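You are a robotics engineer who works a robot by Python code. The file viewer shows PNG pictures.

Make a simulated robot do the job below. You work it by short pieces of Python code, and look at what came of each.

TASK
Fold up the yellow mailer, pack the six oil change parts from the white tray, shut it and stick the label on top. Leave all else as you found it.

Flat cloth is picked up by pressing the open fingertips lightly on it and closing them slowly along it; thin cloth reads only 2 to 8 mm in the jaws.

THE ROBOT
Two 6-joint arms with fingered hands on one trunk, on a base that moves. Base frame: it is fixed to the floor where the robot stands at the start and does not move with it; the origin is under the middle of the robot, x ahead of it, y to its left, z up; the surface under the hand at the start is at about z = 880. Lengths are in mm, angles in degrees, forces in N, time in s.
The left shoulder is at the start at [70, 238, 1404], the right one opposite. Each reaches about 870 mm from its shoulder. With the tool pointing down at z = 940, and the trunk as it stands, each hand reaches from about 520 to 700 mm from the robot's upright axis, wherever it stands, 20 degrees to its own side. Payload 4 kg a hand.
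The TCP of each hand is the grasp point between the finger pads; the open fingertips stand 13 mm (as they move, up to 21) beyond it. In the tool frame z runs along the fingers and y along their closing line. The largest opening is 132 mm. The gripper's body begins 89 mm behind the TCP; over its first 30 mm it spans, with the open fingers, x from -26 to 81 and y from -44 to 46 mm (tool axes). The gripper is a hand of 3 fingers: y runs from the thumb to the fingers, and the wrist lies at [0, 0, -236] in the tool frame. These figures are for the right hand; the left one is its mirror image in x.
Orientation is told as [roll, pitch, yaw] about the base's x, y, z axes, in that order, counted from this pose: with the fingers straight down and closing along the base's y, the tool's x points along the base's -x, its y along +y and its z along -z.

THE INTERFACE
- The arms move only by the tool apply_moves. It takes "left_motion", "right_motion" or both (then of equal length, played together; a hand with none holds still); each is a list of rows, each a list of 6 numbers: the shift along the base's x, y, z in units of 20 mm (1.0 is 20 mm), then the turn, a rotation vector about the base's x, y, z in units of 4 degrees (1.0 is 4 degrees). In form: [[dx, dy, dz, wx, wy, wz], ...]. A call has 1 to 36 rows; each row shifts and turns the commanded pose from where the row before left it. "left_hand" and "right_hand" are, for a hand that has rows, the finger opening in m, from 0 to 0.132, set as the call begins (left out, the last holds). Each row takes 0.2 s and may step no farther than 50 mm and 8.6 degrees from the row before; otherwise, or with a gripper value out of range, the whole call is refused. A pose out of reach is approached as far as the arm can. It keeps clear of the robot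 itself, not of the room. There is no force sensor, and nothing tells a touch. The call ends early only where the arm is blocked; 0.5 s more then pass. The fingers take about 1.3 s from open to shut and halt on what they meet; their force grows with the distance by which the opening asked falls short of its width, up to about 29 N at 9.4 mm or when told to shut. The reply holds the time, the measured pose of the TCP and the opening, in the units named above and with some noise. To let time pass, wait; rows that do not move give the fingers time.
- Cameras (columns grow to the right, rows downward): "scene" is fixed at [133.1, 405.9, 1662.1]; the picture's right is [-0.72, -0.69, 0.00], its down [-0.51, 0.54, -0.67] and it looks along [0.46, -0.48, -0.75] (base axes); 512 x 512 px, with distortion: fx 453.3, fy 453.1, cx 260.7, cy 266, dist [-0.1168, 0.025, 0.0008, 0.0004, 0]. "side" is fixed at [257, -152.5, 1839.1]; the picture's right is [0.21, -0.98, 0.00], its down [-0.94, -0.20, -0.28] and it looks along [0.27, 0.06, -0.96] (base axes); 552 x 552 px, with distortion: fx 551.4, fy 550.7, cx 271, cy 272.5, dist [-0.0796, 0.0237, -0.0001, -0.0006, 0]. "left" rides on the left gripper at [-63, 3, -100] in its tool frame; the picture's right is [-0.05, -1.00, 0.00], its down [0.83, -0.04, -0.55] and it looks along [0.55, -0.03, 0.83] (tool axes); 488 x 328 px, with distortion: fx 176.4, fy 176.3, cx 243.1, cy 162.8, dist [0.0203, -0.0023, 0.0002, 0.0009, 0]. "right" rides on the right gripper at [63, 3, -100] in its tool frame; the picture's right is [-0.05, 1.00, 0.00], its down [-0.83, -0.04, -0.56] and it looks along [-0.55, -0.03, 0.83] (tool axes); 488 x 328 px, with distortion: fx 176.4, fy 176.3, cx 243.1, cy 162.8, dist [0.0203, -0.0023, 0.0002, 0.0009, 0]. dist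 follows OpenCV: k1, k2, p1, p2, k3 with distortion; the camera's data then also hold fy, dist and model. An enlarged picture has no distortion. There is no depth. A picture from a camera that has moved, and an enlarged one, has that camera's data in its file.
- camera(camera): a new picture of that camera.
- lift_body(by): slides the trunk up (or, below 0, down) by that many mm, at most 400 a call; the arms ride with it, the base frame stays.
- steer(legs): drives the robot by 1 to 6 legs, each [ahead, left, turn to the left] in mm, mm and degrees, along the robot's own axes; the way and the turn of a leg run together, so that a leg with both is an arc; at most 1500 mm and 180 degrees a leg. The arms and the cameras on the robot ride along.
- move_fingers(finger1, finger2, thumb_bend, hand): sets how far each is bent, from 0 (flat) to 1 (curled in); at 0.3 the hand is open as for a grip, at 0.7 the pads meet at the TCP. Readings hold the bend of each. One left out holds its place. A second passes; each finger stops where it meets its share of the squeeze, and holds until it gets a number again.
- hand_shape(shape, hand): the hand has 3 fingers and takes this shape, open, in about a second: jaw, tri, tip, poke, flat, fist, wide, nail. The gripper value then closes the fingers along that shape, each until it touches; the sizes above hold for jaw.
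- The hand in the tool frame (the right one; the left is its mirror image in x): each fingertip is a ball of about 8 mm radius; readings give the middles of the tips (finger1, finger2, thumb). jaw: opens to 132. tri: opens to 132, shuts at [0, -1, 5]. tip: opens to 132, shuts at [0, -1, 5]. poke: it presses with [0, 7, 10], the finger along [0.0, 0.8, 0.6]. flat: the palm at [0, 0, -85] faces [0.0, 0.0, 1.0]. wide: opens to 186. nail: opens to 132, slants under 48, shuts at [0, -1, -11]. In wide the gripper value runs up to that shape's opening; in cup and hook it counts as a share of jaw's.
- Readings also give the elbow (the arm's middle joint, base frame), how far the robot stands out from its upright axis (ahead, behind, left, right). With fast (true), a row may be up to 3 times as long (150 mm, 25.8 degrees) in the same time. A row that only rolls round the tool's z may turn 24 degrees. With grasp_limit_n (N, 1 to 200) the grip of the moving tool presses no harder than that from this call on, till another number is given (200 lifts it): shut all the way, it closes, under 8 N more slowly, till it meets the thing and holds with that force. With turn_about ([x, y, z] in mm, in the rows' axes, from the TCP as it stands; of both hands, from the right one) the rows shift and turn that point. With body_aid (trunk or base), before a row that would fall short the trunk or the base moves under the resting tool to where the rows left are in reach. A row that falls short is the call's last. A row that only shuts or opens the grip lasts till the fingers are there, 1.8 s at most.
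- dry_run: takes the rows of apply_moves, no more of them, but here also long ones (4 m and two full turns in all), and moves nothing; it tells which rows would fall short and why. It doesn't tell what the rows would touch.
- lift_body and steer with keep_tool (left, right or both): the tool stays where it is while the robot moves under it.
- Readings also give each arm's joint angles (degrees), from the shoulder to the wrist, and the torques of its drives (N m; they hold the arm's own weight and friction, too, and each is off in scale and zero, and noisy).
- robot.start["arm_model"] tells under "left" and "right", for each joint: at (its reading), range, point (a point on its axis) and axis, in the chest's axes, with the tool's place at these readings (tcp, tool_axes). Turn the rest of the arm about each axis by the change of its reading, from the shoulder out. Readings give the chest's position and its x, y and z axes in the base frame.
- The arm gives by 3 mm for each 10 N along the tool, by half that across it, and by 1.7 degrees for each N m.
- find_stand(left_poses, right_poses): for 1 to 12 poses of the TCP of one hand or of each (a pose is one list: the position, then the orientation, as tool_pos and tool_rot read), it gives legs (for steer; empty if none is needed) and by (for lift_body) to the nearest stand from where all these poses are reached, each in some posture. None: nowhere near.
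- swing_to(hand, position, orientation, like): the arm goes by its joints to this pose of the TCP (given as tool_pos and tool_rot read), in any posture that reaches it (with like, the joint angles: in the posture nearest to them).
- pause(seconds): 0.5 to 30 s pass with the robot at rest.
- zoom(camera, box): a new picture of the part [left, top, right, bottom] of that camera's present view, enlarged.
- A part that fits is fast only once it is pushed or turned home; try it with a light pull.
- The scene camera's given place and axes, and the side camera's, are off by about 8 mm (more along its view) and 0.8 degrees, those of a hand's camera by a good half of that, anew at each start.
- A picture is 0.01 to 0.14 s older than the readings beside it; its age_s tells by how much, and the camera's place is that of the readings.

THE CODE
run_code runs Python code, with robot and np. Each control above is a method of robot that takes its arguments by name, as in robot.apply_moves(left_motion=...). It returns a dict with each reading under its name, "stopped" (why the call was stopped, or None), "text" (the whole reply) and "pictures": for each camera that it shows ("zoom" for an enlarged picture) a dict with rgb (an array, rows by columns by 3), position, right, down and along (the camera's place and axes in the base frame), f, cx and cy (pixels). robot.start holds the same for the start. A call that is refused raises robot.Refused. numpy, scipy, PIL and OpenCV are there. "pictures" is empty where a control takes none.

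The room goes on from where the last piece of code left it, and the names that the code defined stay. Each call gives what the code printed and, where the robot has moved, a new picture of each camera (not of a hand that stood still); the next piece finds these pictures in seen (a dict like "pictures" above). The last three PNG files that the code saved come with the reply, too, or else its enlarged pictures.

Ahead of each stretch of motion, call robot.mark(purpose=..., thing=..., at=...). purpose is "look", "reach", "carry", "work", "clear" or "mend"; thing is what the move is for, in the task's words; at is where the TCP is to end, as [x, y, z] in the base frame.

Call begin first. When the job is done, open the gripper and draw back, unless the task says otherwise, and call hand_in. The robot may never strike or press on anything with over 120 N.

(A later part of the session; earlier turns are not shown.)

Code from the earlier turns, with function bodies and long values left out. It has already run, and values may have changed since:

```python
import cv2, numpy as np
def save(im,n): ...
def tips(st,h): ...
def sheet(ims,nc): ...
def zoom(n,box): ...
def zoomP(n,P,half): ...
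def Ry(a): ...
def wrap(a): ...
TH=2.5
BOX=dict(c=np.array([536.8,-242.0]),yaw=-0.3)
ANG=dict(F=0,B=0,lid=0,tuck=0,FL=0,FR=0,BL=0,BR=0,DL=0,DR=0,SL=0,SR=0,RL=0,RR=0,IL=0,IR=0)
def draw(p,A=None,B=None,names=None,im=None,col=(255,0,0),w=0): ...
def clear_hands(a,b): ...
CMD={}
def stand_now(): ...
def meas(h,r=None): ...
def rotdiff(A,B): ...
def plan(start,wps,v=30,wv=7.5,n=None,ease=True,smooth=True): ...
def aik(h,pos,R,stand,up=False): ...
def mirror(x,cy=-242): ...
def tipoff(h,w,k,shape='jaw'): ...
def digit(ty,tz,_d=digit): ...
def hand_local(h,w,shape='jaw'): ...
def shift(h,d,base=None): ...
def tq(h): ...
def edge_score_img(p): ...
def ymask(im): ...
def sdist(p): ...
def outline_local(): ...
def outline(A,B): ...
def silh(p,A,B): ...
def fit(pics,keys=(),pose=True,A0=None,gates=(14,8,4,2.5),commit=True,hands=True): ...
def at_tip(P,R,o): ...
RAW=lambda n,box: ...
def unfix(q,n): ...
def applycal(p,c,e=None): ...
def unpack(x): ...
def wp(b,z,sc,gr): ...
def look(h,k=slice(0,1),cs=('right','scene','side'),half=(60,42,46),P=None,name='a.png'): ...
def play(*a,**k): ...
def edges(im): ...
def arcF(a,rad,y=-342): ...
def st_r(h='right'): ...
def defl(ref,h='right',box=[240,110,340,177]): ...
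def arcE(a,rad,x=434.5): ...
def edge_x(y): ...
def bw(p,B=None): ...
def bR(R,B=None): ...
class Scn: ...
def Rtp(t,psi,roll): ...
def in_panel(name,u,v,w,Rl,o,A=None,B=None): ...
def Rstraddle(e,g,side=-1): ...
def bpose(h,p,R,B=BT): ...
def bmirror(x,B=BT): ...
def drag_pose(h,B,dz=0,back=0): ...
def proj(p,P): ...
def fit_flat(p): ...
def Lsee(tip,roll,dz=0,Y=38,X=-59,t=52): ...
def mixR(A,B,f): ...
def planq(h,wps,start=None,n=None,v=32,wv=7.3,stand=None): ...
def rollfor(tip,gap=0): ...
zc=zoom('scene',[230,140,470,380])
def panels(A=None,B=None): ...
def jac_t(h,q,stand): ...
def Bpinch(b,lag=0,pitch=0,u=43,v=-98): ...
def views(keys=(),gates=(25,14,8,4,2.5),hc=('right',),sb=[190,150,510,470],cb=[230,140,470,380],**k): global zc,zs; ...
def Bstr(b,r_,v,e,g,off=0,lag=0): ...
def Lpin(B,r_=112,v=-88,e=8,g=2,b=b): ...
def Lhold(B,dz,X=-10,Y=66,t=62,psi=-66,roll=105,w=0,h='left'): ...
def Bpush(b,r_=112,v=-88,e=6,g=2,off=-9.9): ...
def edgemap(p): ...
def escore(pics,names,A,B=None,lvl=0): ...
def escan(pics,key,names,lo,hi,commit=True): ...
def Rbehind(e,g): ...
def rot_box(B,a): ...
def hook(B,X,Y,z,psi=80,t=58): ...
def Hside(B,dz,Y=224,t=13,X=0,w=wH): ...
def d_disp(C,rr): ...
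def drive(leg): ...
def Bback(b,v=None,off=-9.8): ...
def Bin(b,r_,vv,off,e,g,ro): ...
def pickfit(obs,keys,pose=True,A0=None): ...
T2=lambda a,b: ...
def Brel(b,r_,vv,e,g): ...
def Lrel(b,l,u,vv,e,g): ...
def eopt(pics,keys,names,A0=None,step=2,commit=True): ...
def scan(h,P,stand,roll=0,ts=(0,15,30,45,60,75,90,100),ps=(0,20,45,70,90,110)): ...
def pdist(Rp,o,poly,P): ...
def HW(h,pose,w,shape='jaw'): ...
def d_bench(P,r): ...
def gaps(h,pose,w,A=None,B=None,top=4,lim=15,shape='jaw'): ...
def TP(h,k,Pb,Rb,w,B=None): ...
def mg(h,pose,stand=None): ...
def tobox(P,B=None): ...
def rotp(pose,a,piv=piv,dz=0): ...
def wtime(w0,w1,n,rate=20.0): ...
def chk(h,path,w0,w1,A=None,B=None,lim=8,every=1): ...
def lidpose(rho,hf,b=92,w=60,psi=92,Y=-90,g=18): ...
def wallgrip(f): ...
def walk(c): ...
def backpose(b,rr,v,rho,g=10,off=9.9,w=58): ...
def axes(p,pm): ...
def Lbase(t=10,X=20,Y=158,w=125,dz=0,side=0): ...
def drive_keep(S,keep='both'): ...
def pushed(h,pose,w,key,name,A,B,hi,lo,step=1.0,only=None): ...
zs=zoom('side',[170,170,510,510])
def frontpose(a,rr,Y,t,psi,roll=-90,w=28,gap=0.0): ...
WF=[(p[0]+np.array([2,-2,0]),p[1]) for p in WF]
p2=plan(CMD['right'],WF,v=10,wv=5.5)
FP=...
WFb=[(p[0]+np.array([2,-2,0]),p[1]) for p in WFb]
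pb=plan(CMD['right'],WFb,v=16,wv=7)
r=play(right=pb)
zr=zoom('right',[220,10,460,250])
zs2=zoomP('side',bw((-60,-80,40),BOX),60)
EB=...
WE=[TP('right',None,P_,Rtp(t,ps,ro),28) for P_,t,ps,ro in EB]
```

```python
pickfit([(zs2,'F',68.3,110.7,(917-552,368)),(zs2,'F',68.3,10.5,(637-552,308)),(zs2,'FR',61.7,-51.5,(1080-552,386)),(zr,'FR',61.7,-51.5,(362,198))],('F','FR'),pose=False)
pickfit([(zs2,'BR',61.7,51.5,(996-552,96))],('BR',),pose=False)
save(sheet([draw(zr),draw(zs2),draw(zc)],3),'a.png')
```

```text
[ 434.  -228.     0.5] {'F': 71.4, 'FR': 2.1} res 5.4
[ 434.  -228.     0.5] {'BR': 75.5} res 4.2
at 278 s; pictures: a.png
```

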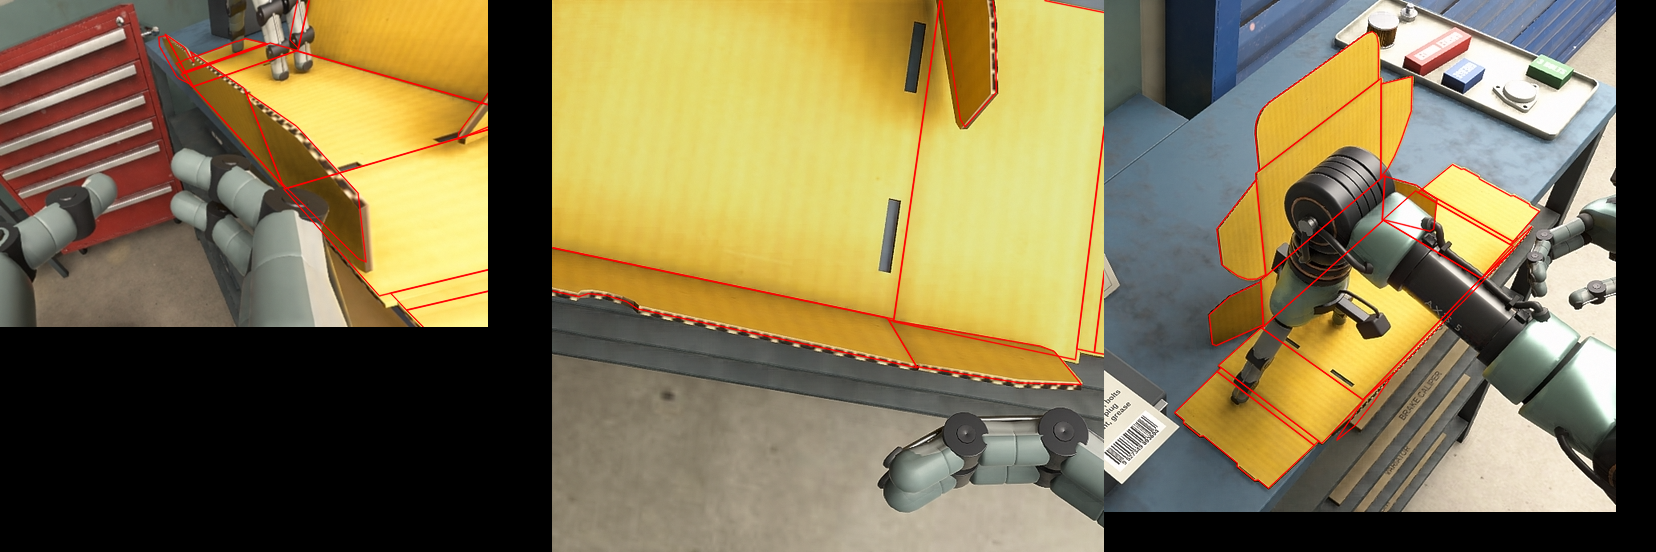

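```python
EB=[((-120,-139,42),80,88,-76),((-100,-144,42),81,90,-76),((-84,-141,42),82,90,-76),((-75,-131,42),83,90,-76),((-74,-116,42),83,90,-76),((-66,-98,42),84,90,-76),((-60,-82,42),84,90,-76),((-59,-70,42),84,90,-76)]
WE=[TP('right',None,P_,Rtp(t,ps,ro),28) for P_,t,ps,ro in EB]
for e,p in zip(EB,WE):
    A_={**ANG,'F':73 if e[0][0]<-70 else 80 if e[0][0]<-62 else 87}
    a=pushed('right',p,28,'FR','FR',A_,BOX,178,-40,only=('f1','f2')); A_['FR']=a[0] if a else -3
    print(e,mg('right',p),a,gaps('right',p,28,A_,None,4,16))
WE=[(p[0]+np.array([1.0,-2,1]),p[1]) for p in WE]
pa=plan(CMD['right'],WE,v=12,wv=6)
robot.mark(purpose='work',thing='yellow mailer ear',at=pa[-1][0].tolist())
r=play(right=pa)
ANG.update(FR=160,F=86)
views(keys=None,hc=('right',),sb=[300,270,470,440],cb=[330,190,470,330])
```

```text
((-120, -139, 42), 80, 88, -76) (28, [6, 13, 78, 93, -86, 9]) (17.0, 'f1', 40, -46) [(-0.0, 'FR', 'f1', 40, -46)]
((-100, -144, 42), 81, 90, -76) (25, [12, 13, 70, 94, -90, 6]) (37.0, 'f1', 48, -40) [(-0.3, 'FR', 'f1', 48, -40), (10.3, 'SR', 'f2', 46, -64), (12.3, 'IR', 'f2', 1, -59), (12.3, 'RR', 'f2', 8, -59)]
((-84, -141, 42), 82, 90, -76) (24, [15, 12, 65, 94, -90, 4]) (57.0, 'f1tip', 30, -42) [(-0.4, 'FR', 'f1tip', 30, -42), (10.1, 'SR', 'f2', 43, -48), (11.5, 'IR', 'f2', -1, -43), (11.5, 'RR', 'f2', 4, -43)]
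((-75, -131, 42), 83, 90, -76) (24, [17, 11, 62, 93, -90, 3]) (80.0, 'f1tip', 31, -39) [(-0.4, 'FR', 'f1tip', 31, -39), (9.8, 'SR', 'f2', 33, -39), (11.3, 'RR', 'f2', -5, -34), (11.7, 'F', 'thtip', 52, 125)]
((-74, -116, 42), 83, 90, -76) (25, [17, 9, 62, 92, -89, 4]) (115.0, 'f2tip', 14, -18) [(-0.1, 'FR', 'f2tip', 14, -18), (4.8, 'F', 'thtip', 52, 110), (9.8, 'SR', 'f2', 18, -38), (12.3, 'bench', 'f2')]
((-66, -98, 42), 84, 90, -76) (26, [19, 7, 59, 91, -89, 2]) (144.0, 'f2tip', 26, -19) [(-0.4, 'FR', 'f2tip', 26, -19), (3.1, 'F', 'thtip', 48, 92), (9.5, 'SR', 'f2', 0, -30), (9.5, 'base', 'f2', -30, -112)]
((-60, -82, 42), 84, 90, -76) (25, [21, 5, 57, 89, -88, 2]) (153.0, 'f2tip', 40, -21) [(-0.6, 'FR', 'f2tip', 40, -21), (3.0, 'F', 'thtip', 46, 76), (9.5, 'base', 'f2', -24, -96), (9.9, 'SR', 'f2', 14, -19)]
((-59, -70, 42), 84, 90, -76) (25, [21, 4, 57, 88, -87, 2]) (158.0, 'f2tip', 50, -21) [(-0.7, 'FR', 'f2tip', 50, -21), (2.0, 'F', 'thtip', 46, 64), (9.5, 'base', 'f2', -23, -84), (9.9, 'SR', 'f2', 2, -18)]
t 281.6 stopped None stand [-155.  -301.2    4.   -74.8]
left [ 457.  -103.7  895.1] w 131.8 q [ 37  -9  65  -7 -95 -90]  err [ 4.5  -0.46 15.18] rot [-0.8  -0.59  1.41]
right [ 376.  -297.6  922.4] w 23.8 q [ 22   3  55  88 -87   1]  err [-0.55  2.87 -0.8 ] rot [ 0.63 -0.4   0.33]
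at 282 s; pictures: scene, right, side, a.png
```

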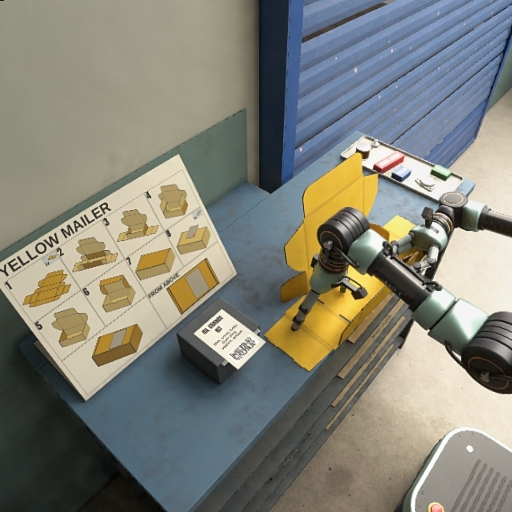

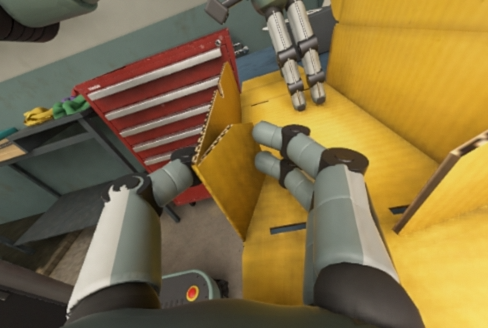

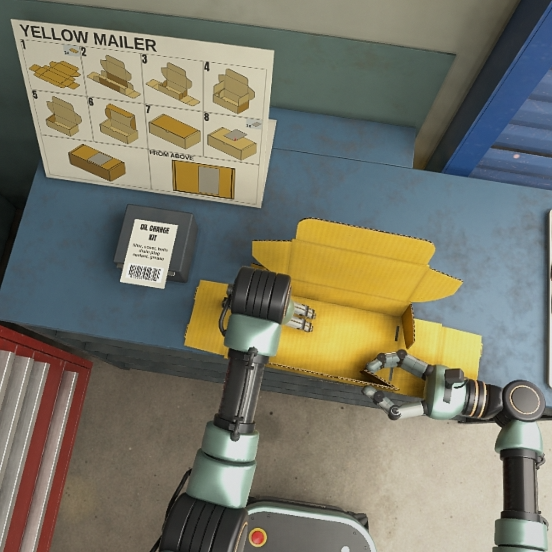

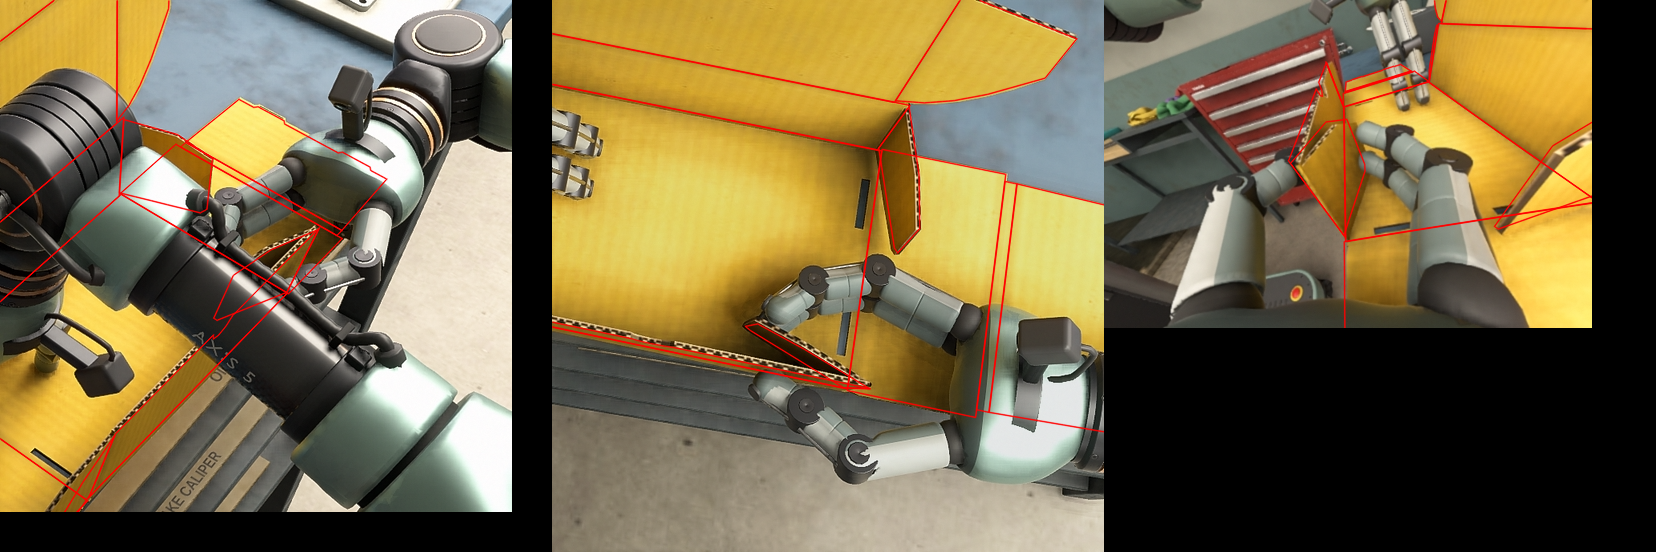

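```python
def holdF(B,t=50,roll=60,w=58,Y=22,dz=0,dx=0,Xth=-77.6,h='left'):
    sg=1 if h=='left' else -1
    Rb=Rtp(t,-90*sg,roll*sg); S,N=hand_local(h,w); C=S[:,:3]@Rb.T
    i=(C[:,2]-S[:,3]).argmin(); th=Rb@tipoff(h,w,'th')
    pos=np.array([Xth+dx-th[0],Y*sg-C[i,1],TH+S[i,3]-0.4+dz-C[i,2]])
    return (bw(pos,B),bR(Rb,B))
Bn={'c':BOX['c']+np.array([-10,0]),'yaw':BOX['yaw']-1.5}
An={**ANG,'F':88,'FR':85,'FL':0}
for t,ro,w in ((50,60,58),(45,55,62),(50,55,58),(45,50,66)):
    p=holdF(Bn,t,ro,w); print(t,ro,w,np.round(tobox(p[0],Bn)),[np.round(tobox(p[0]+p[1]@tipoff('left',w,k),Bn)) for k in ('f1','f2','th')],gaps('left',p,w,An,Bn,6,25))
def sidetip(B,s,rr,X,t,psi,roll,w=42,k='f1',gap=0):
    sr=np.radians(s); P_=np.array([X,-113.2,1.25])+rr*np.array([0,-np.cos(sr),np.sin(sr)])+(9.95+gap)*np.array([0,-np.sin(sr),-np.cos(sr)])
    return TP('right',k,P_,Rtp(t,psi,roll),w,B)
def rollpose(B,t,hf,X=-8,w=42,out=0):
    Rb=Rtp(t,90,0); o=(tipoff('right',w,'f1')+tipoff('right',w,'f2'))/2; R=bR(Rb,B)
    return (bw((X,-123.2-out,hf),B)-R@o,R)
SP=[(0,50,-57,102,55,-85,42,'f1',7),(12,50,-56,100,56,-85),(35,50,-55,96,62,-85),(60,51,-52,92,72,-80),(80,52,-42,90,84,-66),(88,53,-22,90,90,-38),(89.5,52,0,90,90,-12)]
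WS=[sidetip(Bn,*x) for x in SP]
RO=[(88,52),(72,56),(55,57),(40,55),(27,52),(17,44),(13,30)]
WR=[rollpose(Bn,*x) for x in RO]
Lp=holdF(Bn,45,55,62)
res=[]
for bx in range(-170,-59,15):
    for by in range(-260,-179,10):
      for hd in (-4,0,4):
        for dz in (-110,-76,-40):
            S=(bx,by,hd,dz); a=aik('left',*Lp,S); m=a[0][1] if a else -99
            for p in WR[::-2]+WS[::2]+[CMD['right']]:
                if m<1: break
                a=aik('right',*p,S); m=min(m,a[0][1] if a else -99)
            res.append((round(m,1),S))
res.sort(reverse=True); print(res[:8]); print([x for x in res if x[1][3]==-76 and x[1][2]==4][:6])
S=[x for x in res if x[1][3]==-76 and x[1][2]==4][0][1]
print(mg('left',Lp,S))
for x,p in zip(SP,WS): print(x,mg('right',p,S),gaps('right',p,42,{**An,'SR':x[0]},Bn,4,14))
def innerA(al): 
    R_=min(al*0.6,100); return {'SR':90,'RR':R_,'IR':al-R_}
def pushI(p,w,A,B,h='right',only=('th',)):
    P,r_,N=HW(h,p,w); m=np.array([n.startswith(only) for n in N]); sfx='R' if h=='right' else 'L'
    for al in np.arange(180,-20,-1.):
        a=innerA(al); A_={**A,'S'+sfx:90,'R'+sfx:a['RR'],'I'+sfx:a['IR']}
        Rp,o,poly=panels(A_,B)['I'+sfx]; d,L=pdist(Rp,o,poly,P[m]); d=d-r_[m]-1.25; i=d.argmin()
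        if d[i]<=0: return al,str(N[m][i]),int(L[i,0]),A_
    return None,None,None,A
for x,p in zip(RO,WR):
    al,nm,u,A_=pushI(p,42,{**An,'FR':90,'BR':90},Bn)
    print(x,mg('right',p,S),al,nm,u,gaps('right',p,42,A_,Bn,5,14),clear_hands(('left',*Lp,62),('right',*p,42)),gaps('left',Lp,62,A_,Bn,6,40)[-3:])
```

```text
50 60 58 [-45.   7.  36.] [array([-7.,  9., 27.]), array([-19.,  22.,  11.]), array([-78.,  -9.,  47.])] [(-0.5, 'F', 'thtip', 46, 8), (-0.4, 'base', 'f2tip', -18, 21), (2.1, 'bench', 'f2tip'), (19.6, 'FL', 'palm', -18, 96)]
45 55 62 [-45.   2.  37.] [array([-6.,  8., 25.]), array([-20.,  22.,  11.]), array([-78., -17.,  50.])] [(-0.6, 'F', 'thtip', 48, 16), (-0.4, 'base', 'f2tip', -19, 22), (2.1, 'bench', 'f2tip')]
50 55 58 [-47.   6.  38.] [array([-9.,  9., 26.]), array([-23.,  22.,  11.]), array([-78., -12.,  51.])] [(-0.6, 'F', 'thtip', 50, 11), (-0.4, 'base', 'f2tip', -23, 21), (2.1, 'bench', 'f2tip'), (20.5, 'FL', 'palm', -15, 92)]
45 50 66 [-46.   0.  39.] [array([-7.,  9., 24.]), array([-22.,  22.,  11.]), array([-78., -22.,  55.])] [(-0.7, 'F', 'thtip', 53, 22), (-0.4, 'base', 'f2tip', -22, 22), (2.1, 'bench', 'f2tip')]
[(5.2, (-170, -260, 4, -76)), (4.0, (-170, -230, 0, -110)), (3.8, (-170, -260, 4, -110)), (2.7, (-170, -250, 4, -76)), (1.9, (-155, -260, 4, -40)), (1.9, (-170, -220, 0, -110)), (1.8, (-170, -230, 0, -76)), (1.6, (-155, -250, 4, -40))]
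[(5.2, (-170, -260, 4, -76)), (2.7, (-170, -250, 4, -76)), (1.1, (-155, -260, 4, -76)), (0.5, (-140, -260, 4, -76)), (-0.1, (-155, -250, 4, -76)), (-0.3, (-170, -240, 4, -76))]
(5, [29, -9, 69, 37, -97, 40])
(0, 50, -57, 102, 55, -85, 42, 'f1', 7) (19, [3, 9, 51, 132, -72, -39]) [(7.0, 'SR', 'f1tip', 50, -56), (10.6, 'RR', 'f1', 4, -54), (10.6, 'bench', 'f2'), (10.7, 'IR', 'f1', -2, -54)]
(12, 50, -56, 100, 56, -85) (29, [-1, 11, 60, 129, -68, -33]) [(0.0, 'SR', 'f1tip', 50, -55), (6.9, 'RR', 'f1tip', -4, -53), (8.2, 'IR', 'f1', -4, -52), (10.0, 'bench', 'f2')]
(35, 50, -55, 96, 62, -85) (36, [-1, 14, 68, 122, -68, -23]) [(-0.0, 'SR', 'f1tip', 49, -55), (7.7, 'bench', 'f2'), (10.6, 'RR', 'f1tip', -13, -53)]
(60, 51, -52, 92, 72, -80) (38, [3, 16, 70, 114, -74, -8]) [(-0.0, 'SR', 'f1tip', 51, -52), (8.6, 'bench', 'f2'), (11.1, 'RR', 'f1tip', -18, -52)]
(80, 52, -42, 90, 84, -66) (28, [13, 15, 63, 106, -86, 10]) [(0.0, 'SR', 'f1tip', 52, -42), (8.9, 'FR', 'f2tip', 17, -27), (10.2, 'RR', 'f1tip', -17, -41), (10.5, 'bench', 'f2')]
(88, 53, -22, 90, 90, -38) (20, [23, 14, 52, 103, -94, 38]) [(0.0, 'SR', 'f1tip', 52, -22), (0.2, 'IR', 'thtip', 16, -68), (0.3, 'FR', 'f1tip', 47, -51), (9.0, 'RR', 'thtip', 22, -68)]
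(89.5, 52, 0, 90, 90, -12) (11, [31, 13, 41, 100, -95, 61]) [(-1.0, 'FR', 'f2tip', 45, -45), (-0.5, 'IR', 'thtip', 31, -24), (0.0, 'SR', 'f1tip', 52, 0), (2.6, 'BR', 'f1tip', 74, 36)]
(88, 52) (10, [33, 13, 40, 98, -95, 74]) 3.0 thtip 33 [(-0.0, 'IR', 'thtip', 33, -7), (0.1, 'SR', 'f1tip', 50, 4), (2.6, 'FR', 'f2tip', 48, -49), (4.8, 'BR', 'f1tip', 69, 40), (11.3, 'RR', 'f1tip', -19, 4)] ('thtip-f2tip', 103.4) [(-0.4, 'base', 'f2tip', -19, 22), (2.1, 'bench', 'f2tip'), (29.6, 'FL', 'palm', -24, 99)]
(72, 56) (23, [28, 13, 61, 84, -91, 90]) 26.0 thtip 34 [(-0.4, 'IR', 'thtip', 34, -7), (0.1, 'SR', 'f2tip', 54, -20), (2.5, 'FR', 'f2tip', 48, -53), (5.1, 'BR', 'f1tip', 70, 44), (7.9, 'RR', 'f2tip', -16, -20)] ('thtip-f2tip', 103.6) [(-0.4, 'base', 'f2tip', -19, 22), (2.1, 'bench', 'f2tip'), (29.6, 'FL', 'palm', -24, 99)]
(55, 57) (20, [28, 10, 73, 64, -95, 101]) 51.0 thtip 34 [(-0.3, 'IR', 'thtip', 34, -8), (0.1, 'SR', 'f2tip', 55, -20), (2.5, 'FR', 'f2tip', 48, -54), (5.2, 'BR', 'f1tip', 70, 45), (7.1, 'RR', 'f2tip', -16, -20)] ('thtip-thtip', 97.4) [(-0.4, 'base', 'f2tip', -19, 22), (2.1, 'bench', 'f2tip'), (29.6, 'FL', 'palm', -24, 99)]
(40, 55) (13, [30, 4, 79, 44, -101, 105]) 76.0 thtip 34 [(-0.2, 'IR', 'thtip', 34, -7), (0.1, 'SR', 'f2tip', 53, -19), (2.5, 'FR', 'f2tip', 48, -52), (5.0, 'BR', 'f1tip', 69, 43), (8.7, 'RR', 'f2tip', -18, -19)] ('thtip-thtip', 84.6) [(2.1, 'bench', 'f2tip'), (29.6, 'FL', 'palm', -24, 99), (38.6, 'IR', 'th', 95, -89)]
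(27, 52) (8, [32, -3, 80, 25, -106, 105]) 98.0 thtip 36 [(-0.1, 'IR', 'thtip', 36, -7), (0.1, 'SR', 'f2tip', 50, -19), (2.5, 'FR', 'f2tip', 48, -49), (4.8, 'BR', 'f1tip', 69, 40), (11.3, 'RR', 'f2tip', -18, -19)] ('thtip-thtip', 75.0) [(2.1, 'bench', 'f2tip'), (23.3, 'IR', 'thtip', 92, -77), (29.6, 'FL', 'palm', -24, 99)]
(17, 44) (7, [33, -9, 78, 10, -108, 103]) 119.0 thtip 40 [(-0.4, 'IR', 'thtip', 40, -8), (0.0, 'SR', 'f1tip', 42, 4), (2.5, 'FR', 'f2tip', 47, -41), (4.2, 'BR', 'f1tip', 68, 32)] ('f1tip-thtip', 65.7) [(2.1, 'bench', 'f2tip'), (26.9, 'IR', 'thtip', 89, -77), (29.6, 'FL', 'palm', -24, 99)]
(13, 30) (5, [33, -11, 75, 4, -106, 102]) 135.0 thtip 49 [(-0.9, 'IR', 'thtip', 49, -7), (0.1, 'SR', 'f2tip', 28, -20), (2.5, 'FR', 'f2tip', 47, -27), (3.3, 'BR', 'f1tip', 66, 18)] ('f1tip-th', 55.0) [(-0.4, 'base', 'f2tip', -19, 22), (2.1, 'bench', 'f2tip'), (29.6, 'FL', 'palm', -24, 99)]
at 282 s; pictures: none, as the robot has not moved
```

```python
HF=dict(t=54,roll=60,w=62,Y=40)
Lp=holdF(Bn,**HF); print([np.round(tobox(Lp[0]+Lp[1]@tipoff('left',62,k),Bn)) for k in ('f1','f2','th')],gaps('left',Lp,62,An,Bn,6,30))
res=[]
for bx in range(-170,-109,15):
    for by in range(-270,-199,10):
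      for hd in (4,):
        for dz in (-76,):
            S=(bx,by,hd,dz); a=aik('left',*Lp,S); m=a[0][1] if a else -99
            for p in WR[::-2]+WS[::2]+[CMD['right']]:
                if m<1: break
                a=aik('right',*p,S); m=min(m,a[0][1] if a else -99)
            res.append((round(m,1),S))
res.sort(reverse=True); print(res[:8]); S3=res[0][1]
Lh=holdF(Bn,**HF,dz=52,dx=-14)
Rm=lambda f: mixR(CMD['left'][1],Lh[1],f)
l0=shift('left',(0,0,22))
W=[l0,(bw((8,118,62),BOX),Rm(0.15)),(bw((-25,85,96),BOX),Rm(0.55)),(bw((-52,45,100),BOX),Rm(0.88)),Lh]
pl=plan(CMD['left'],W,v=20,wv=7.8)
chk('left',pl,132,62,{**ANG,'F':88,'FL':0},lim=15,every=2)
print(mg('left',Lh,S3),clear_hands(('left',*Lh,62),('right',*CMD['right'],20)),clear_hands(('left',*Lp,62),('right',*CMD['right'],20)))
```

```text
[array([-3., 28., 28.]), array([-15.,  40.,  11.]), array([-78.,  11.,  51.])] [(-0.6, 'F', 'thtip', 50, -10), (-0.4, 'base', 'f2tip', -15, 39), (2.1, 'bench', 'f2tip'), (11.7, 'FL', 'palm', 0, 97)]
[(8.2, (-170, -250, 4, -76)), (8.0, (-170, -240, 4, -76)), (7.7, (-170, -230, 4, -76)), (6.7, (-170, -220, 4, -76)), (6.3, (-155, -240, 4, -76)), (6.0, (-155, -230, 4, -76)), (5.7, (-155, -220, 4, -76)), (5.5, (-170, -210, 4, -76))]
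0 [ 19 125   9] 116 (10, [36, -10, 64, -8, -95, -91]) [(-8.6, 'base', 'f1tip', 5, 58), (-6.6, 'IL', 'thtip', 1, -22), (-6.2, 'RL', 'thtip', 8, -22)]
2 [ 16 123  43] 76 (12, [40, -9, 64, -5, -103, -83]) []
4 [  6 117  65] 62 (5, [44, -8, 62, 0, -109, -70]) []
6 [ -3 109  78] 62 (1, [47, -6, 59, 8, -113, -57]) []
8 [-11 100  88] 62 (0, [48, -4, 57, 16, -116, -43]) []
10 [-20  91  94] 62 (-2, [47, -3, 57, 24, -117, -29]) [(14.2, 'F', 'thtip', 86, -111)]
12 [-29  80  97] 62 (-2, [45, -1, 59, 33, -117, -14]) [(14.4, 'F', 'thtip', 92, -93)]
14 [-37  67  99] 62 (0, [42, 0, 62, 41, -116, 1]) []
16 [-46  54 100] 62 (2, [37, 1, 68, 49, -113, 16]) []
18 [-56  39  98] 62 (6, [31, 2, 75, 55, -108, 30]) []
20 [-67  28  90] 62 (11, [25, 2, 81, 58, -103, 40]) []
(13, [27, -5, 77, 51, -102, 40]) ('f1tip-f1tip', 82.6) ('thtip-thtip', 63.1)
at 282 s; pictures: none, as the robot has not moved
```

```python
W=[l0,(bw((8,118,60),BOX),Ry(-4)@Rm(0.15)),(bw((-25,85,98),BOX),Ry(-10)@Rm(0.55)),(bw((-52,45,101),BOX),Ry(-4)@Rm(0.88)),Lh]
pl=plan(CMD['left'],W,v=22,wv=8.2)
chk('left',pl,132,62,{**ANG,'F':88,'FL':0},lim=15,every=2)
print(len(pl))
```

```text
0 [ 19 125  10] 116 (10, [36, -10, 65, -8, -95, -91]) [(-8.1, 'base', 'f1tip', 5, 58), (-6.1, 'IL', 'thtip', 1, -22), (-5.8, 'RL', 'thtip', 8, -22)]
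2 [ 15 122  44] 76 (12, [39, -9, 67, -5, -102, -83]) []
4 [  5 115  66] 62 (6, [40, -8, 68, 1, -109, -69]) []
6 [ -5 107  81] 62 (2, [42, -6, 68, 9, -113, -55]) []
8 [-14  97  92] 62 (0, [41, -4, 69, 18, -115, -40]) []
10 [-23  87  98] 62 (0, [40, -2, 72, 27, -115, -25]) [(10.8, 'F', 'thtip', 84, -105), (12.7, 'FL', 'thtip', -5, 84)]
12 [-32  76  99] 62 (0, [38, -1, 72, 35, -115, -11]) [(11.9, 'F', 'thtip', 90, -86)]
14 [-39  64 100] 62 (1, [37, 1, 72, 43, -113, 3]) []
16 [-48  51 101] 62 (4, [33, 2, 74, 50, -110, 17]) []
18 [-58  38  98] 62 (8, [29, 2, 78, 55, -107, 30]) []
20 [-67  28  90] 62 (11, [25, 2, 81, 58, -103, 40]) []
21
at 282 s; pictures: none, as the robot has not moved
```

```python
from scipy.spatial.transform import Rotation as Rot_
def mingap(h,pose,w,PP,skip=(),extra=None):
    P,r_,N=HW(h,pose,w); m=d_bench(P,r_).min()
    for n,(Rp,o,poly) in PP.items():
        if n in skip: continue
        m=min(m,(pdist(Rp,o,poly,P)[0]-r_-1.25).min())
    if extra is not None: m=min(m,extra(P,r_))
    return m
def transit(h,start,end,w0,w1,A,B,W0,need=7,mq=4,it=120,stand=None,extra=None,skip0=2,skip1=1,v=24,wv=8.0,seed=0,sp=10,sr=6):
    rng=np.random.default_rng(seed); PP=panels(A,B)
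    def cost(W):
        p=plan(start,W+[end],v=v,wv=wv); ws=wtime(w0,w1,len(p)); c=0; pr=start; mm=99; gg=99
        for i,x in enumerate(p):
            c+=np.linalg.norm(x[0]-pr[0])+2.0*np.linalg.norm(rotdiff(x[1],pr[1])); pr=x
            a=aik(h,x[0],x[1],stand or stand_now()); m=a[0][1] if a else -30; mm=min(mm,m); c+=25*max(0,mq-m)
            if skip0<=i<len(p)-skip1:
                g=mingap(h,x,ws[i],PP,extra=extra); gg=min(gg,g); c+=20*max(0,need-g)
        return c,p,mm,gg
    W=list(W0); best=cost(W)
    for k in range(it):
        j=rng.integers(len(W)); f=1-0.7*k/it; W2=list(W)
        W2[j]=(W[j][0]+rng.normal(0,sp*f,3),Rot_.from_rotvec(np.radians(rng.normal(0,sr*f,3))).as_matrix()@W[j][1])
        c=cost(W2)
        if c[0]<best[0]: best=c; W=W2
    print('transit cost',round(best[0]),'rows',len(best[1]),'margin',round(best[2],1),'gap',round(best[3],1))
    return best[1]
import time; t0=time.time()
Lh=holdF(Bn,**HF,dz=40,dx=-14)
l0=shift('left',(0,0,24))
W0=[(bw((8,115,50),BOX),Rm(0.3)),(bw((-15,85,70),BOX),Rm(0.7)),(bw((-45,50,88),BOX),Rm(0.95))]
pl=plan(CMD['left'],[l0],n=2)+transit('left',l0,Lh,100,62,{**ANG,'F':88,'FL':0},BOX,W0,it=250)
print(time.time()-t0)
chk('left',pl,132,62,{**ANG,'F':88,'FL':0},lim=12,every=2)
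```

```text
transit cost 418 rows 20 margin 4.3 gap 7.2
26.531981706619263
0 [ 19 125  12] 116 (10, [36, -10, 65, -8, -95, -91]) [(-5.9, 'base', 'f1tip', 5, 58), (-3.9, 'IL', 'thtip', 1, -22), (-3.7, 'RL', 'thtip', 8, -22)]
2 [ 18 123  26] 76 (10, [38, -10, 65, -8, -99, -88]) [(9.2, 'base', 'f1tip', 7, 76), (9.6, 'SL', 'thtip', 56, -17), (11.7, 'bench', 'f1tip')]
4 [ 14 116  34] 62 (12, [42, -9, 59, -5, -103, -74]) []
6 [  9 109  43] 62 (9, [46, -8, 53, 0, -106, -61]) []
8 [  4 102  51] 62 (7, [51, -7, 46, 7, -107, -48]) []
10 [ 0 97 60] 62 (6, [55, -5, 39, 14, -108, -36]) [(8.6, 'lid', 'f2', 24, 84), (11.9, 'B', 'f2', 71, 77)]
12 [-4 91 68] 62 (6, [57, -3, 34, 22, -109, -24]) [(8.3, 'lid', 'f2', 24, 92), (10.4, 'DL', 'f2', -9, -24)]
14 [-11  81  73] 62 (5, [56, -1, 34, 31, -109, -12]) [(10.2, 'F', 'thtip', 74, -90)]
16 [-22  64  78] 62 (4, [50, 0, 42, 41, -111, 3]) [(7.2, 'F', 'thtip', 83, -65)]
18 [-37  45  81] 62 (5, [42, 1, 53, 51, -110, 18]) []
20 [-60  31  79] 62 (10, [28, 2, 74, 57, -104, 34]) []
21 [-67  28  78] 62 (12, [25, 2, 79, 58, -102, 38]) []
at 282 s; pictures: none, as the robot has not moved
```

```python
def transit(h,start,end,w0,w1,A,B,W0,need=7,mq=4,it=120,stand=None,extra=None,skip0=2,skip1=1,v=24,wv=8.0,seed=0,sp=10,sr=6,jw=1.0):
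    rng=np.random.default_rng(seed); PP=panels(A,B); S=stand or stand_now()
    def cost(W):
        p=plan(start,W+[end],v=v,wv=wv); ws=wtime(w0,w1,len(p)); c=0; pr=start; mm=99; gg=99; q0=None
        for i,x in enumerate(p):
            c+=np.linalg.norm(x[0]-pr[0])+1.5*np.linalg.norm(rotdiff(x[1],pr[1])); pr=x
            a=aik(h,x[0],x[1],S); m=a[0][1] if a else -30; mm=min(mm,m); c+=25*max(0,mq-m)
            if a:
                if q0 is not None: c+=jw*np.abs(a[0][0]-q0)[:5].sum()
                q0=a[0][0]
            if skip0<=i<len(p)-skip1:
                g=mingap(h,x,ws[i],PP,extra=extra); gg=min(gg,g); c+=20*max(0,need-g)
        return c,p,mm,gg
    W=list(W0); best=cost(W)
    for k in range(it):
        j=rng.integers(len(W)); f=1-0.7*k/it; W2=list(W)
        W2[j]=(W[j][0]+rng.normal(0,sp*f,3),Rot_.from_rotvec(np.radians(rng.normal(0,sr*f,3))).as_matrix()@W[j][1])
        c=cost(W2)
        if c[0]<best[0]: best=c; W=W2
    print('transit cost',round(best[0]),'rows',len(best[1]),'margin',round(best[2],1),'gap',round(best[3],1))
    return best[1]
W0=[(bw((8,105,45),BOX),Ry(-8)@Rm(0.3)),(bw((-10,65,66),BOX),Ry(-10)@Rm(0.7)),(bw((-45,40,86),BOX),Ry(-3)@Rm(0.95))]
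pl=plan(CMD['left'],[l0],n=2)+transit('left',l0,Lh,100,62,{**ANG,'F':88,'FL':0},BOX,W0,it=300,mq=3,need=8)
chk('left',pl,132,62,{**ANG,'F':88,'FL':0},lim=12,every=2)
print(min(clear_hands(('left',*p,62),('right',*CMD['right'],20))[1] for p in pl))
```

```text
transit cost 506 rows 20 margin 10.2 gap 8.2
0 [ 19 125  12] 116 (10, [36, -10, 65, -8, -95, -91]) [(-5.9, 'base', 'f1tip', 5, 58), (-3.9, 'IL', 'thtip', 1, -22), (-3.7, 'RL', 'thtip', 8, -22)]
2 [ 17 122  24] 76 (10, [37, -10, 66, -7, -98, -88]) [(7.6, 'SL', 'thtip', 55, -16), (8.1, 'base', 'f1tip', 6, 75), (10.1, 'bench', 'thtip')]
4 [  8 112  28] 62 (13, [38, -9, 65, -2, -102, -74]) [(8.3, 'SL', 'thtip', 36, 1), (10.8, 'bench', 'thtip')]
6 [ 1 99 33] 62 (11, [39, -8, 65, 4, -104, -61]) [(11.2, 'SL', 'thtip', 20, 16)]
8 [-1 86 39] 62 (10, [39, -7, 64, 11, -105, -47]) []
10 [ 0 68 47] 62 (10, [40, -6, 64, 17, -104, -33]) []
12 [ 2 51 57] 62 (11, [39, -6, 64, 23, -104, -18]) [(10.0, 'F', 'th', 58, -77), (10.4, 'B', 'f2', 70, 48), (10.4, 'lid', 'f2', 0, 48)]
14 [ 1 42 70] 62 (11, [40, -3, 62, 34, -104, -7]) [(8.2, 'F', 'th', 75, -61), (11.2, 'lid', 'f2', 6, 48)]
16 [-2 35 82] 62 (12, [40, -1, 61, 44, -102, 4]) []
18 [-16  30  82] 62 (13, [36, 0, 64, 51, -102, 18]) []
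20 [-55  28  80] 62 (12, [27, 2, 76, 56, -103, 34]) []
21 [-67  28  78] 62 (12, [25, 2, 79, 58, -102, 38]) []
76.3
at 282 s; pictures: none, as the robot has not moved
```

```python
robot.mark(purpose='reach',thing='yellow mailer',at=Lh[0].tolist())
r=play(left=pl[:2]+[pl[1]],quiet=True)
n=len(pl)-2
pr=[shift('right',(-12*(1-np.cos(np.pi*min(1,(i+1)/8)))/2,0,0)) for i in range(n)]
r=play(left=pl[2:],right=pr,lw=62)
BOX.update(Bn)
ANG.update(F=88,FR=160,FL=0)
views(keys=(),gates=(16,10,6,4,2.5),hc=('right','left'),sb=[170,170,510,510])
```

```text
t 287.9 stopped None stand [-155.  -301.2    4.   -75.7]
left [ 365.8 -199.9  959.5] w 61.5 q [  25    3   80   58 -103   39]  err [-1.3   0.89  1.29] rot [-0.13  0.83 -0.01]
right [ 363.7 -296.   923.2] w 25.8 q [ 18   3  61  88 -87   3]  err [-0.85  4.47  0.  ] rot [ 0.39 -0.06  0.14]
box [ 432.83 -226.25    0.32] {} n 484 rms 1.09
at 288 s; pictures: scene, right, left, side, a.png
```

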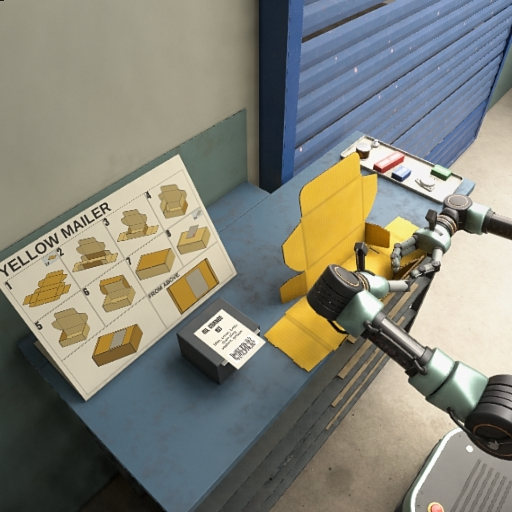

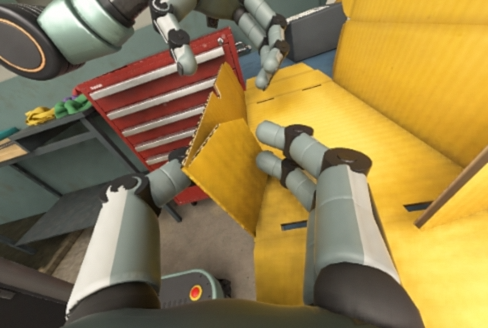

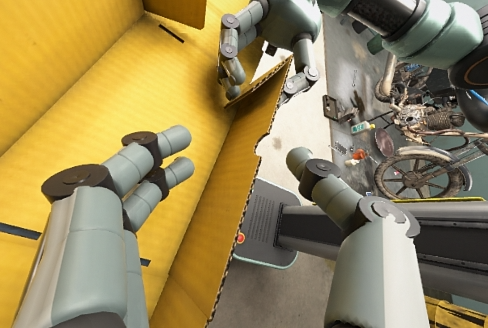

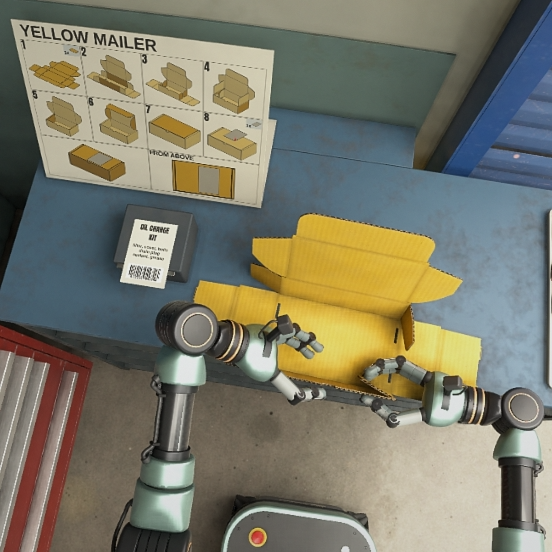

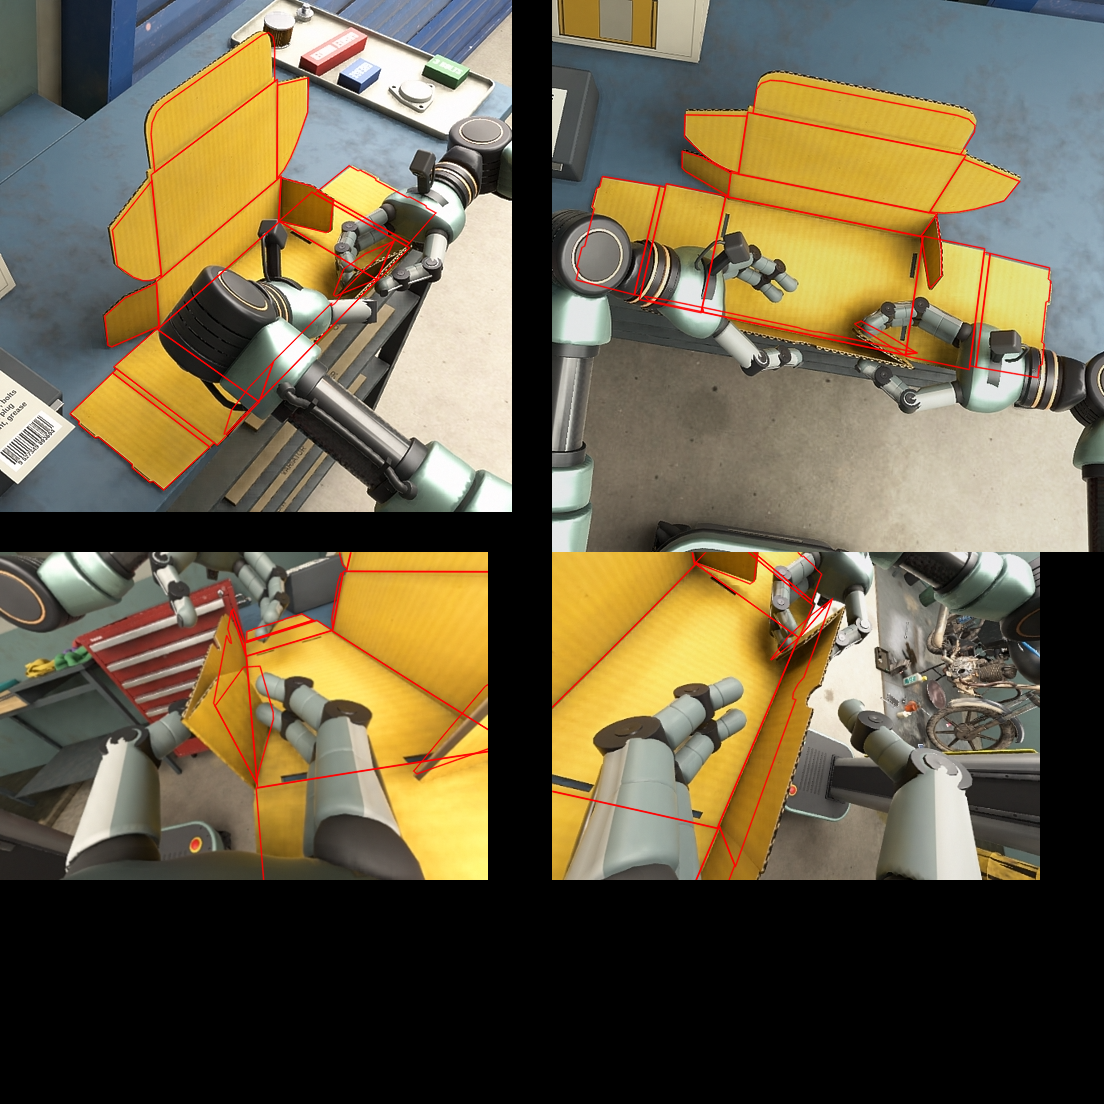

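```python
robot.mark(purpose='reach',thing='yellow mailer',at=holdF(BOX,**HF)[0].tolist())
r=drive_keep((-166,-238,4,-76))
def holdF2(B,roll,dz,Xf=-14.5,Y=40,t=54,w=62,h='left'):
    sg=1 if h=='left' else -1
    Rb=Rtp(t,-90*sg,roll*sg); o=Rb@tipoff(h,w,'f2')
    return (bw(np.array([Xf,Y*sg,TH+8.3+dz])-o,B),bR(Rb,B))
W=[holdF2(BOX,70,22,-26),holdF2(BOX,76,6,-18),holdF2(BOX,76,-2),holdF2(BOX,68,-5.5),holdF2(BOX,59,-7)]
pl=plan(CMD['left'],W,v=9,wv=4)
for p in pl: print(mg('left',p),np.round(tobox(p[0]+p[1]@tipoff('left',62,'th'))),pushed('left',p,62,'F','F',ANG,BOX,100,50),gaps('left',p,62,{**ANG,'F':75},None,3,10),clear_hands(('left',*p,62),('right',*CMD['right'],26))[1])
```

```text
t 289.7 stopped None stand [-169.4 -240.8    3.6  -75.6]
left [ 365.6 -199.5  959.4] w 61.5 q [  26   -6   77   50 -101   39]  err [-1.5   1.29  1.19] rot [-0.28  0.69 -0.01]
right [ 363.2 -295.9  922.7] w 25.8 q [ 21  10  56  94 -91   1]  err [-1.35  4.57 -0.5 ] rot [ 0.45 -0.15  0.44]
(14, [26, -6, 75, 50, -99, 36]) [-100.   12.   87.] None [] 73.0
(14, [26, -5, 74, 50, -98, 32]) [-98.  14.  78.] None [(7.9, 'F', 'thtip', 82, -14)] 71.3
(15, [26, -5, 73, 50, -97, 28]) [-97.  16.  69.] (72.0, 'thtip', 74, -16) [(3.1, 'F', 'thtip', 73, -16)] 70.5
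(16, [27, -5, 71, 50, -96, 25]) [-96.  18.  61.] (72.0, 'thtip', 65, -18) [(2.7, 'F', 'thtip', 64, -18)] 70.5
(16, [27, -5, 70, 50, -95, 21]) [-94.  20.  52.] (71.0, 'thtip', 57, -20) [(3.5, 'F', 'thtip', 56, -20)] 71.5
(17, [27, -4, 68, 50, -94, 18]) [-92.  22.  44.] (70.0, 'thtip', 48, -21) [(3.9, 'F', 'thtip', 47, -21), (7.1, 'base', 'f2tip', -18, 40), (9.6, 'bench', 'f2tip')] 72.9
(18, [28, -4, 65, 50, -93, 16]) [-89.  22.  35.] (100.0, 'palm', 85, -120) [(-0.7, 'base', 'f2tip', -15, 40), (1.8, 'bench', 'f2tip'), (2.6, 'F', 'th', 80, -74)] 73.9
(18, [29, -4, 64, 50, -93, 17]) [-87.  21.  35.] (100.0, 'palm', 84, -120) [(-3.3, 'base', 'f2tip', -14, 40), (-0.8, 'bench', 'f2tip'), (0.3, 'F', 'th', 79, -73)] 73.0
(18, [29, -5, 63, 50, -92, 21]) [-85.  18.  37.] (100.0, 'palm', 84, -119) [(-4.8, 'base', 'f2tip', -14, 40), (-2.3, 'bench', 'f2tip'), (-1.3, 'F', 'thtip', 38, -18)] 70.2
(17, [29, -5, 63, 50, -92, 24]) [-83.  16.  39.] (100.0, 'palm', 85, -117) [(-6.1, 'base', 'f2tip', -14, 40), (-3.9, 'F', 'thtip', 40, -15), (-3.6, 'bench', 'f2tip')] 67.5
(17, [30, -5, 63, 50, -92, 27]) [-80.  13.  41.] (100.0, 'palm', 86, -116) [(-7.0, 'base', 'f2tip', -14, 40), (-6.9, 'F', 'thtip', 41, -13), (-4.5, 'bench', 'f2tip')] 65.3
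(17, [30, -5, 62, 50, -92, 31]) [-78.  11.  44.] (100.0, 'palm', 87, -115) [(-9.6, 'F', 'thtip', 43, -11), (-7.3, 'base', 'f2tip', -14, 40), (-4.8, 'bench', 'f2tip')] 63.3
(17, [30, -5, 62, 50, -92, 32]) [-76.  10.  45.] (100.0, 'palm', 88, -114) [(-9.7, 'F', 'thtip', 51, -13), (-7.4, 'base', 'f2tip', -14, 39), (-4.9, 'bench', 'f2tip')] 62.4
at 290 s; pictures: scene, side
```

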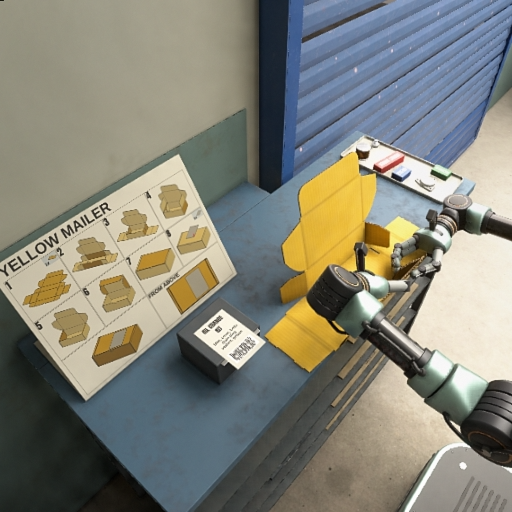

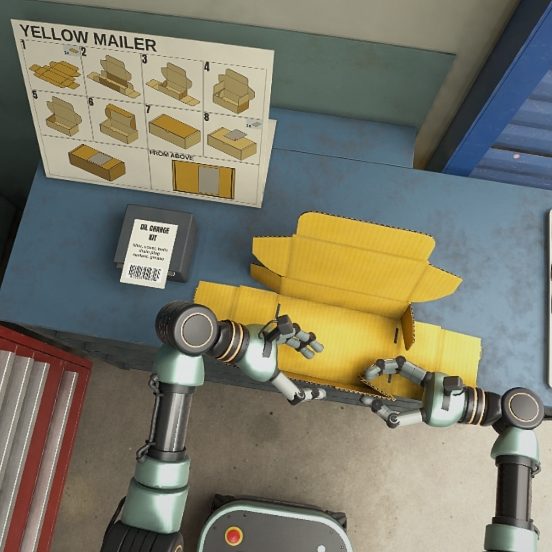

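```python
k=dict(t=48,Y=42)
W=[holdF2(BOX,68,22,-28,**k),holdF2(BOX,74,6,-19,**k),holdF2(BOX,74,-2,-15,**k),holdF2(BOX,67,-6,-15,**k),holdF2(BOX,58,-8,-15,**k)]
pl=plan(CMD['left'],W,v=9,wv=4)
for p in pl[::2]+pl[-1:]: print(mg('left',p),np.round(tobox(p[0]+p[1]@tipoff('left',62,'th'))),gaps('left',p,62,{**ANG,'F':75},None,3,10),gaps('left',p,62,{**ANG,'F':88},None,4,10))
robot.mark(purpose='reach',thing='yellow mailer',at=pl[-1][0].tolist())
r=play(left=pl)
print(r['left_fingertips'],[np.round(tobox(t),1) for t in tips(r,'left')])
views(keys=(),gates=(6,4,2.5),hc=('right','left'),sb=[170,170,510,510])
```

```text
(13, [27, -6, 76, 49, -100, 37]) [-100.   12.   86.] [] []
(10, [27, -7, 75, 43, -99, 31]) [-97.  14.  67.] [(3.3, 'F', 'thtip', 71, -14)] []
(11, [27, -7, 72, 42, -97, 24]) [-94.  18.  49.] [(4.0, 'F', 'thtip', 53, -18)] []
(12, [28, -7, 68, 42, -95, 20]) [-88.  20.  34.] [(-2.4, 'base', 'f2tip', -15, 42), (0.1, 'bench', 'f2tip'), (2.1, 'F', 'thtip', 36, -19)] [(-2.4, 'base', 'f2tip', -15, 42), (0.1, 'bench', 'f2tip'), (5.5, 'F', 'palm', 94, -111), (7.0, 'FL', 'palm', 0, 94)]
(12, [29, -7, 66, 42, -94, 27]) [-83.  14.  36.] [(-6.4, 'base', 'f2tip', -15, 42), (-3.9, 'bench', 'f2tip'), (-3.0, 'F', 'thtip', 37, -13)] [(-6.4, 'base', 'f2tip', -15, 42), (-3.9, 'bench', 'f2tip'), (5.3, 'F', 'thtip', 35, -13), (8.1, 'FL', 'palm', -3, 94)]
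(12, [30, -7, 65, 42, -94, 34]) [-77.   8.  40.] [(-9.7, 'F', 'thtip', 40, -8), (-8.3, 'base', 'f2tip', -15, 42), (-5.8, 'bench', 'f2tip')] [(-8.3, 'base', 'f2tip', -15, 42), (-5.8, 'bench', 'f2tip'), (-0.6, 'F', 'thtip', 39, -8)]
(12, [30, -7, 65, 42, -94, 36]) [-76.   7.  41.] [(-9.3, 'F', 'thtip', 48, -10), (-8.4, 'base', 'f2tip', -15, 41), (-5.9, 'bench', 'f2tip')] [(-8.4, 'base', 'f2tip', -15, 41), (-5.9, 'bench', 'f2tip'), (-2.2, 'F', 'thtip', 40, -7)]
t 292.6 stopped None stand [-169.3 -241.1    3.6  -75.2]
left [ 392.2 -201.3  915.6] w 61.2 q [ 29  -7  68  42 -95  36]  err [1.65 0.44 6.27] rot [ 0.04 -0.68  0.07]
right [ 363.7 -296.6  923.3] w 29.8 q [ 21  10  55  93 -91   1]  err [-0.85  3.87  0.1 ] rot [ 0.47 -0.14  0.43]
[[-11.9, 38.6, 4.9], [11.8, 36.4, 5.1], [-0.3, -41.4, 4.0]] [array([-1.3, 28.5, 24.9]), array([-15.6,  41. ,  10.5]), array([-75.6,   7.3,  48.8])]
box [ 431.18 -227.1     0.48] {} n 435 rms 1.19
at 293 s; pictures: scene, right, left, side, a.png
```

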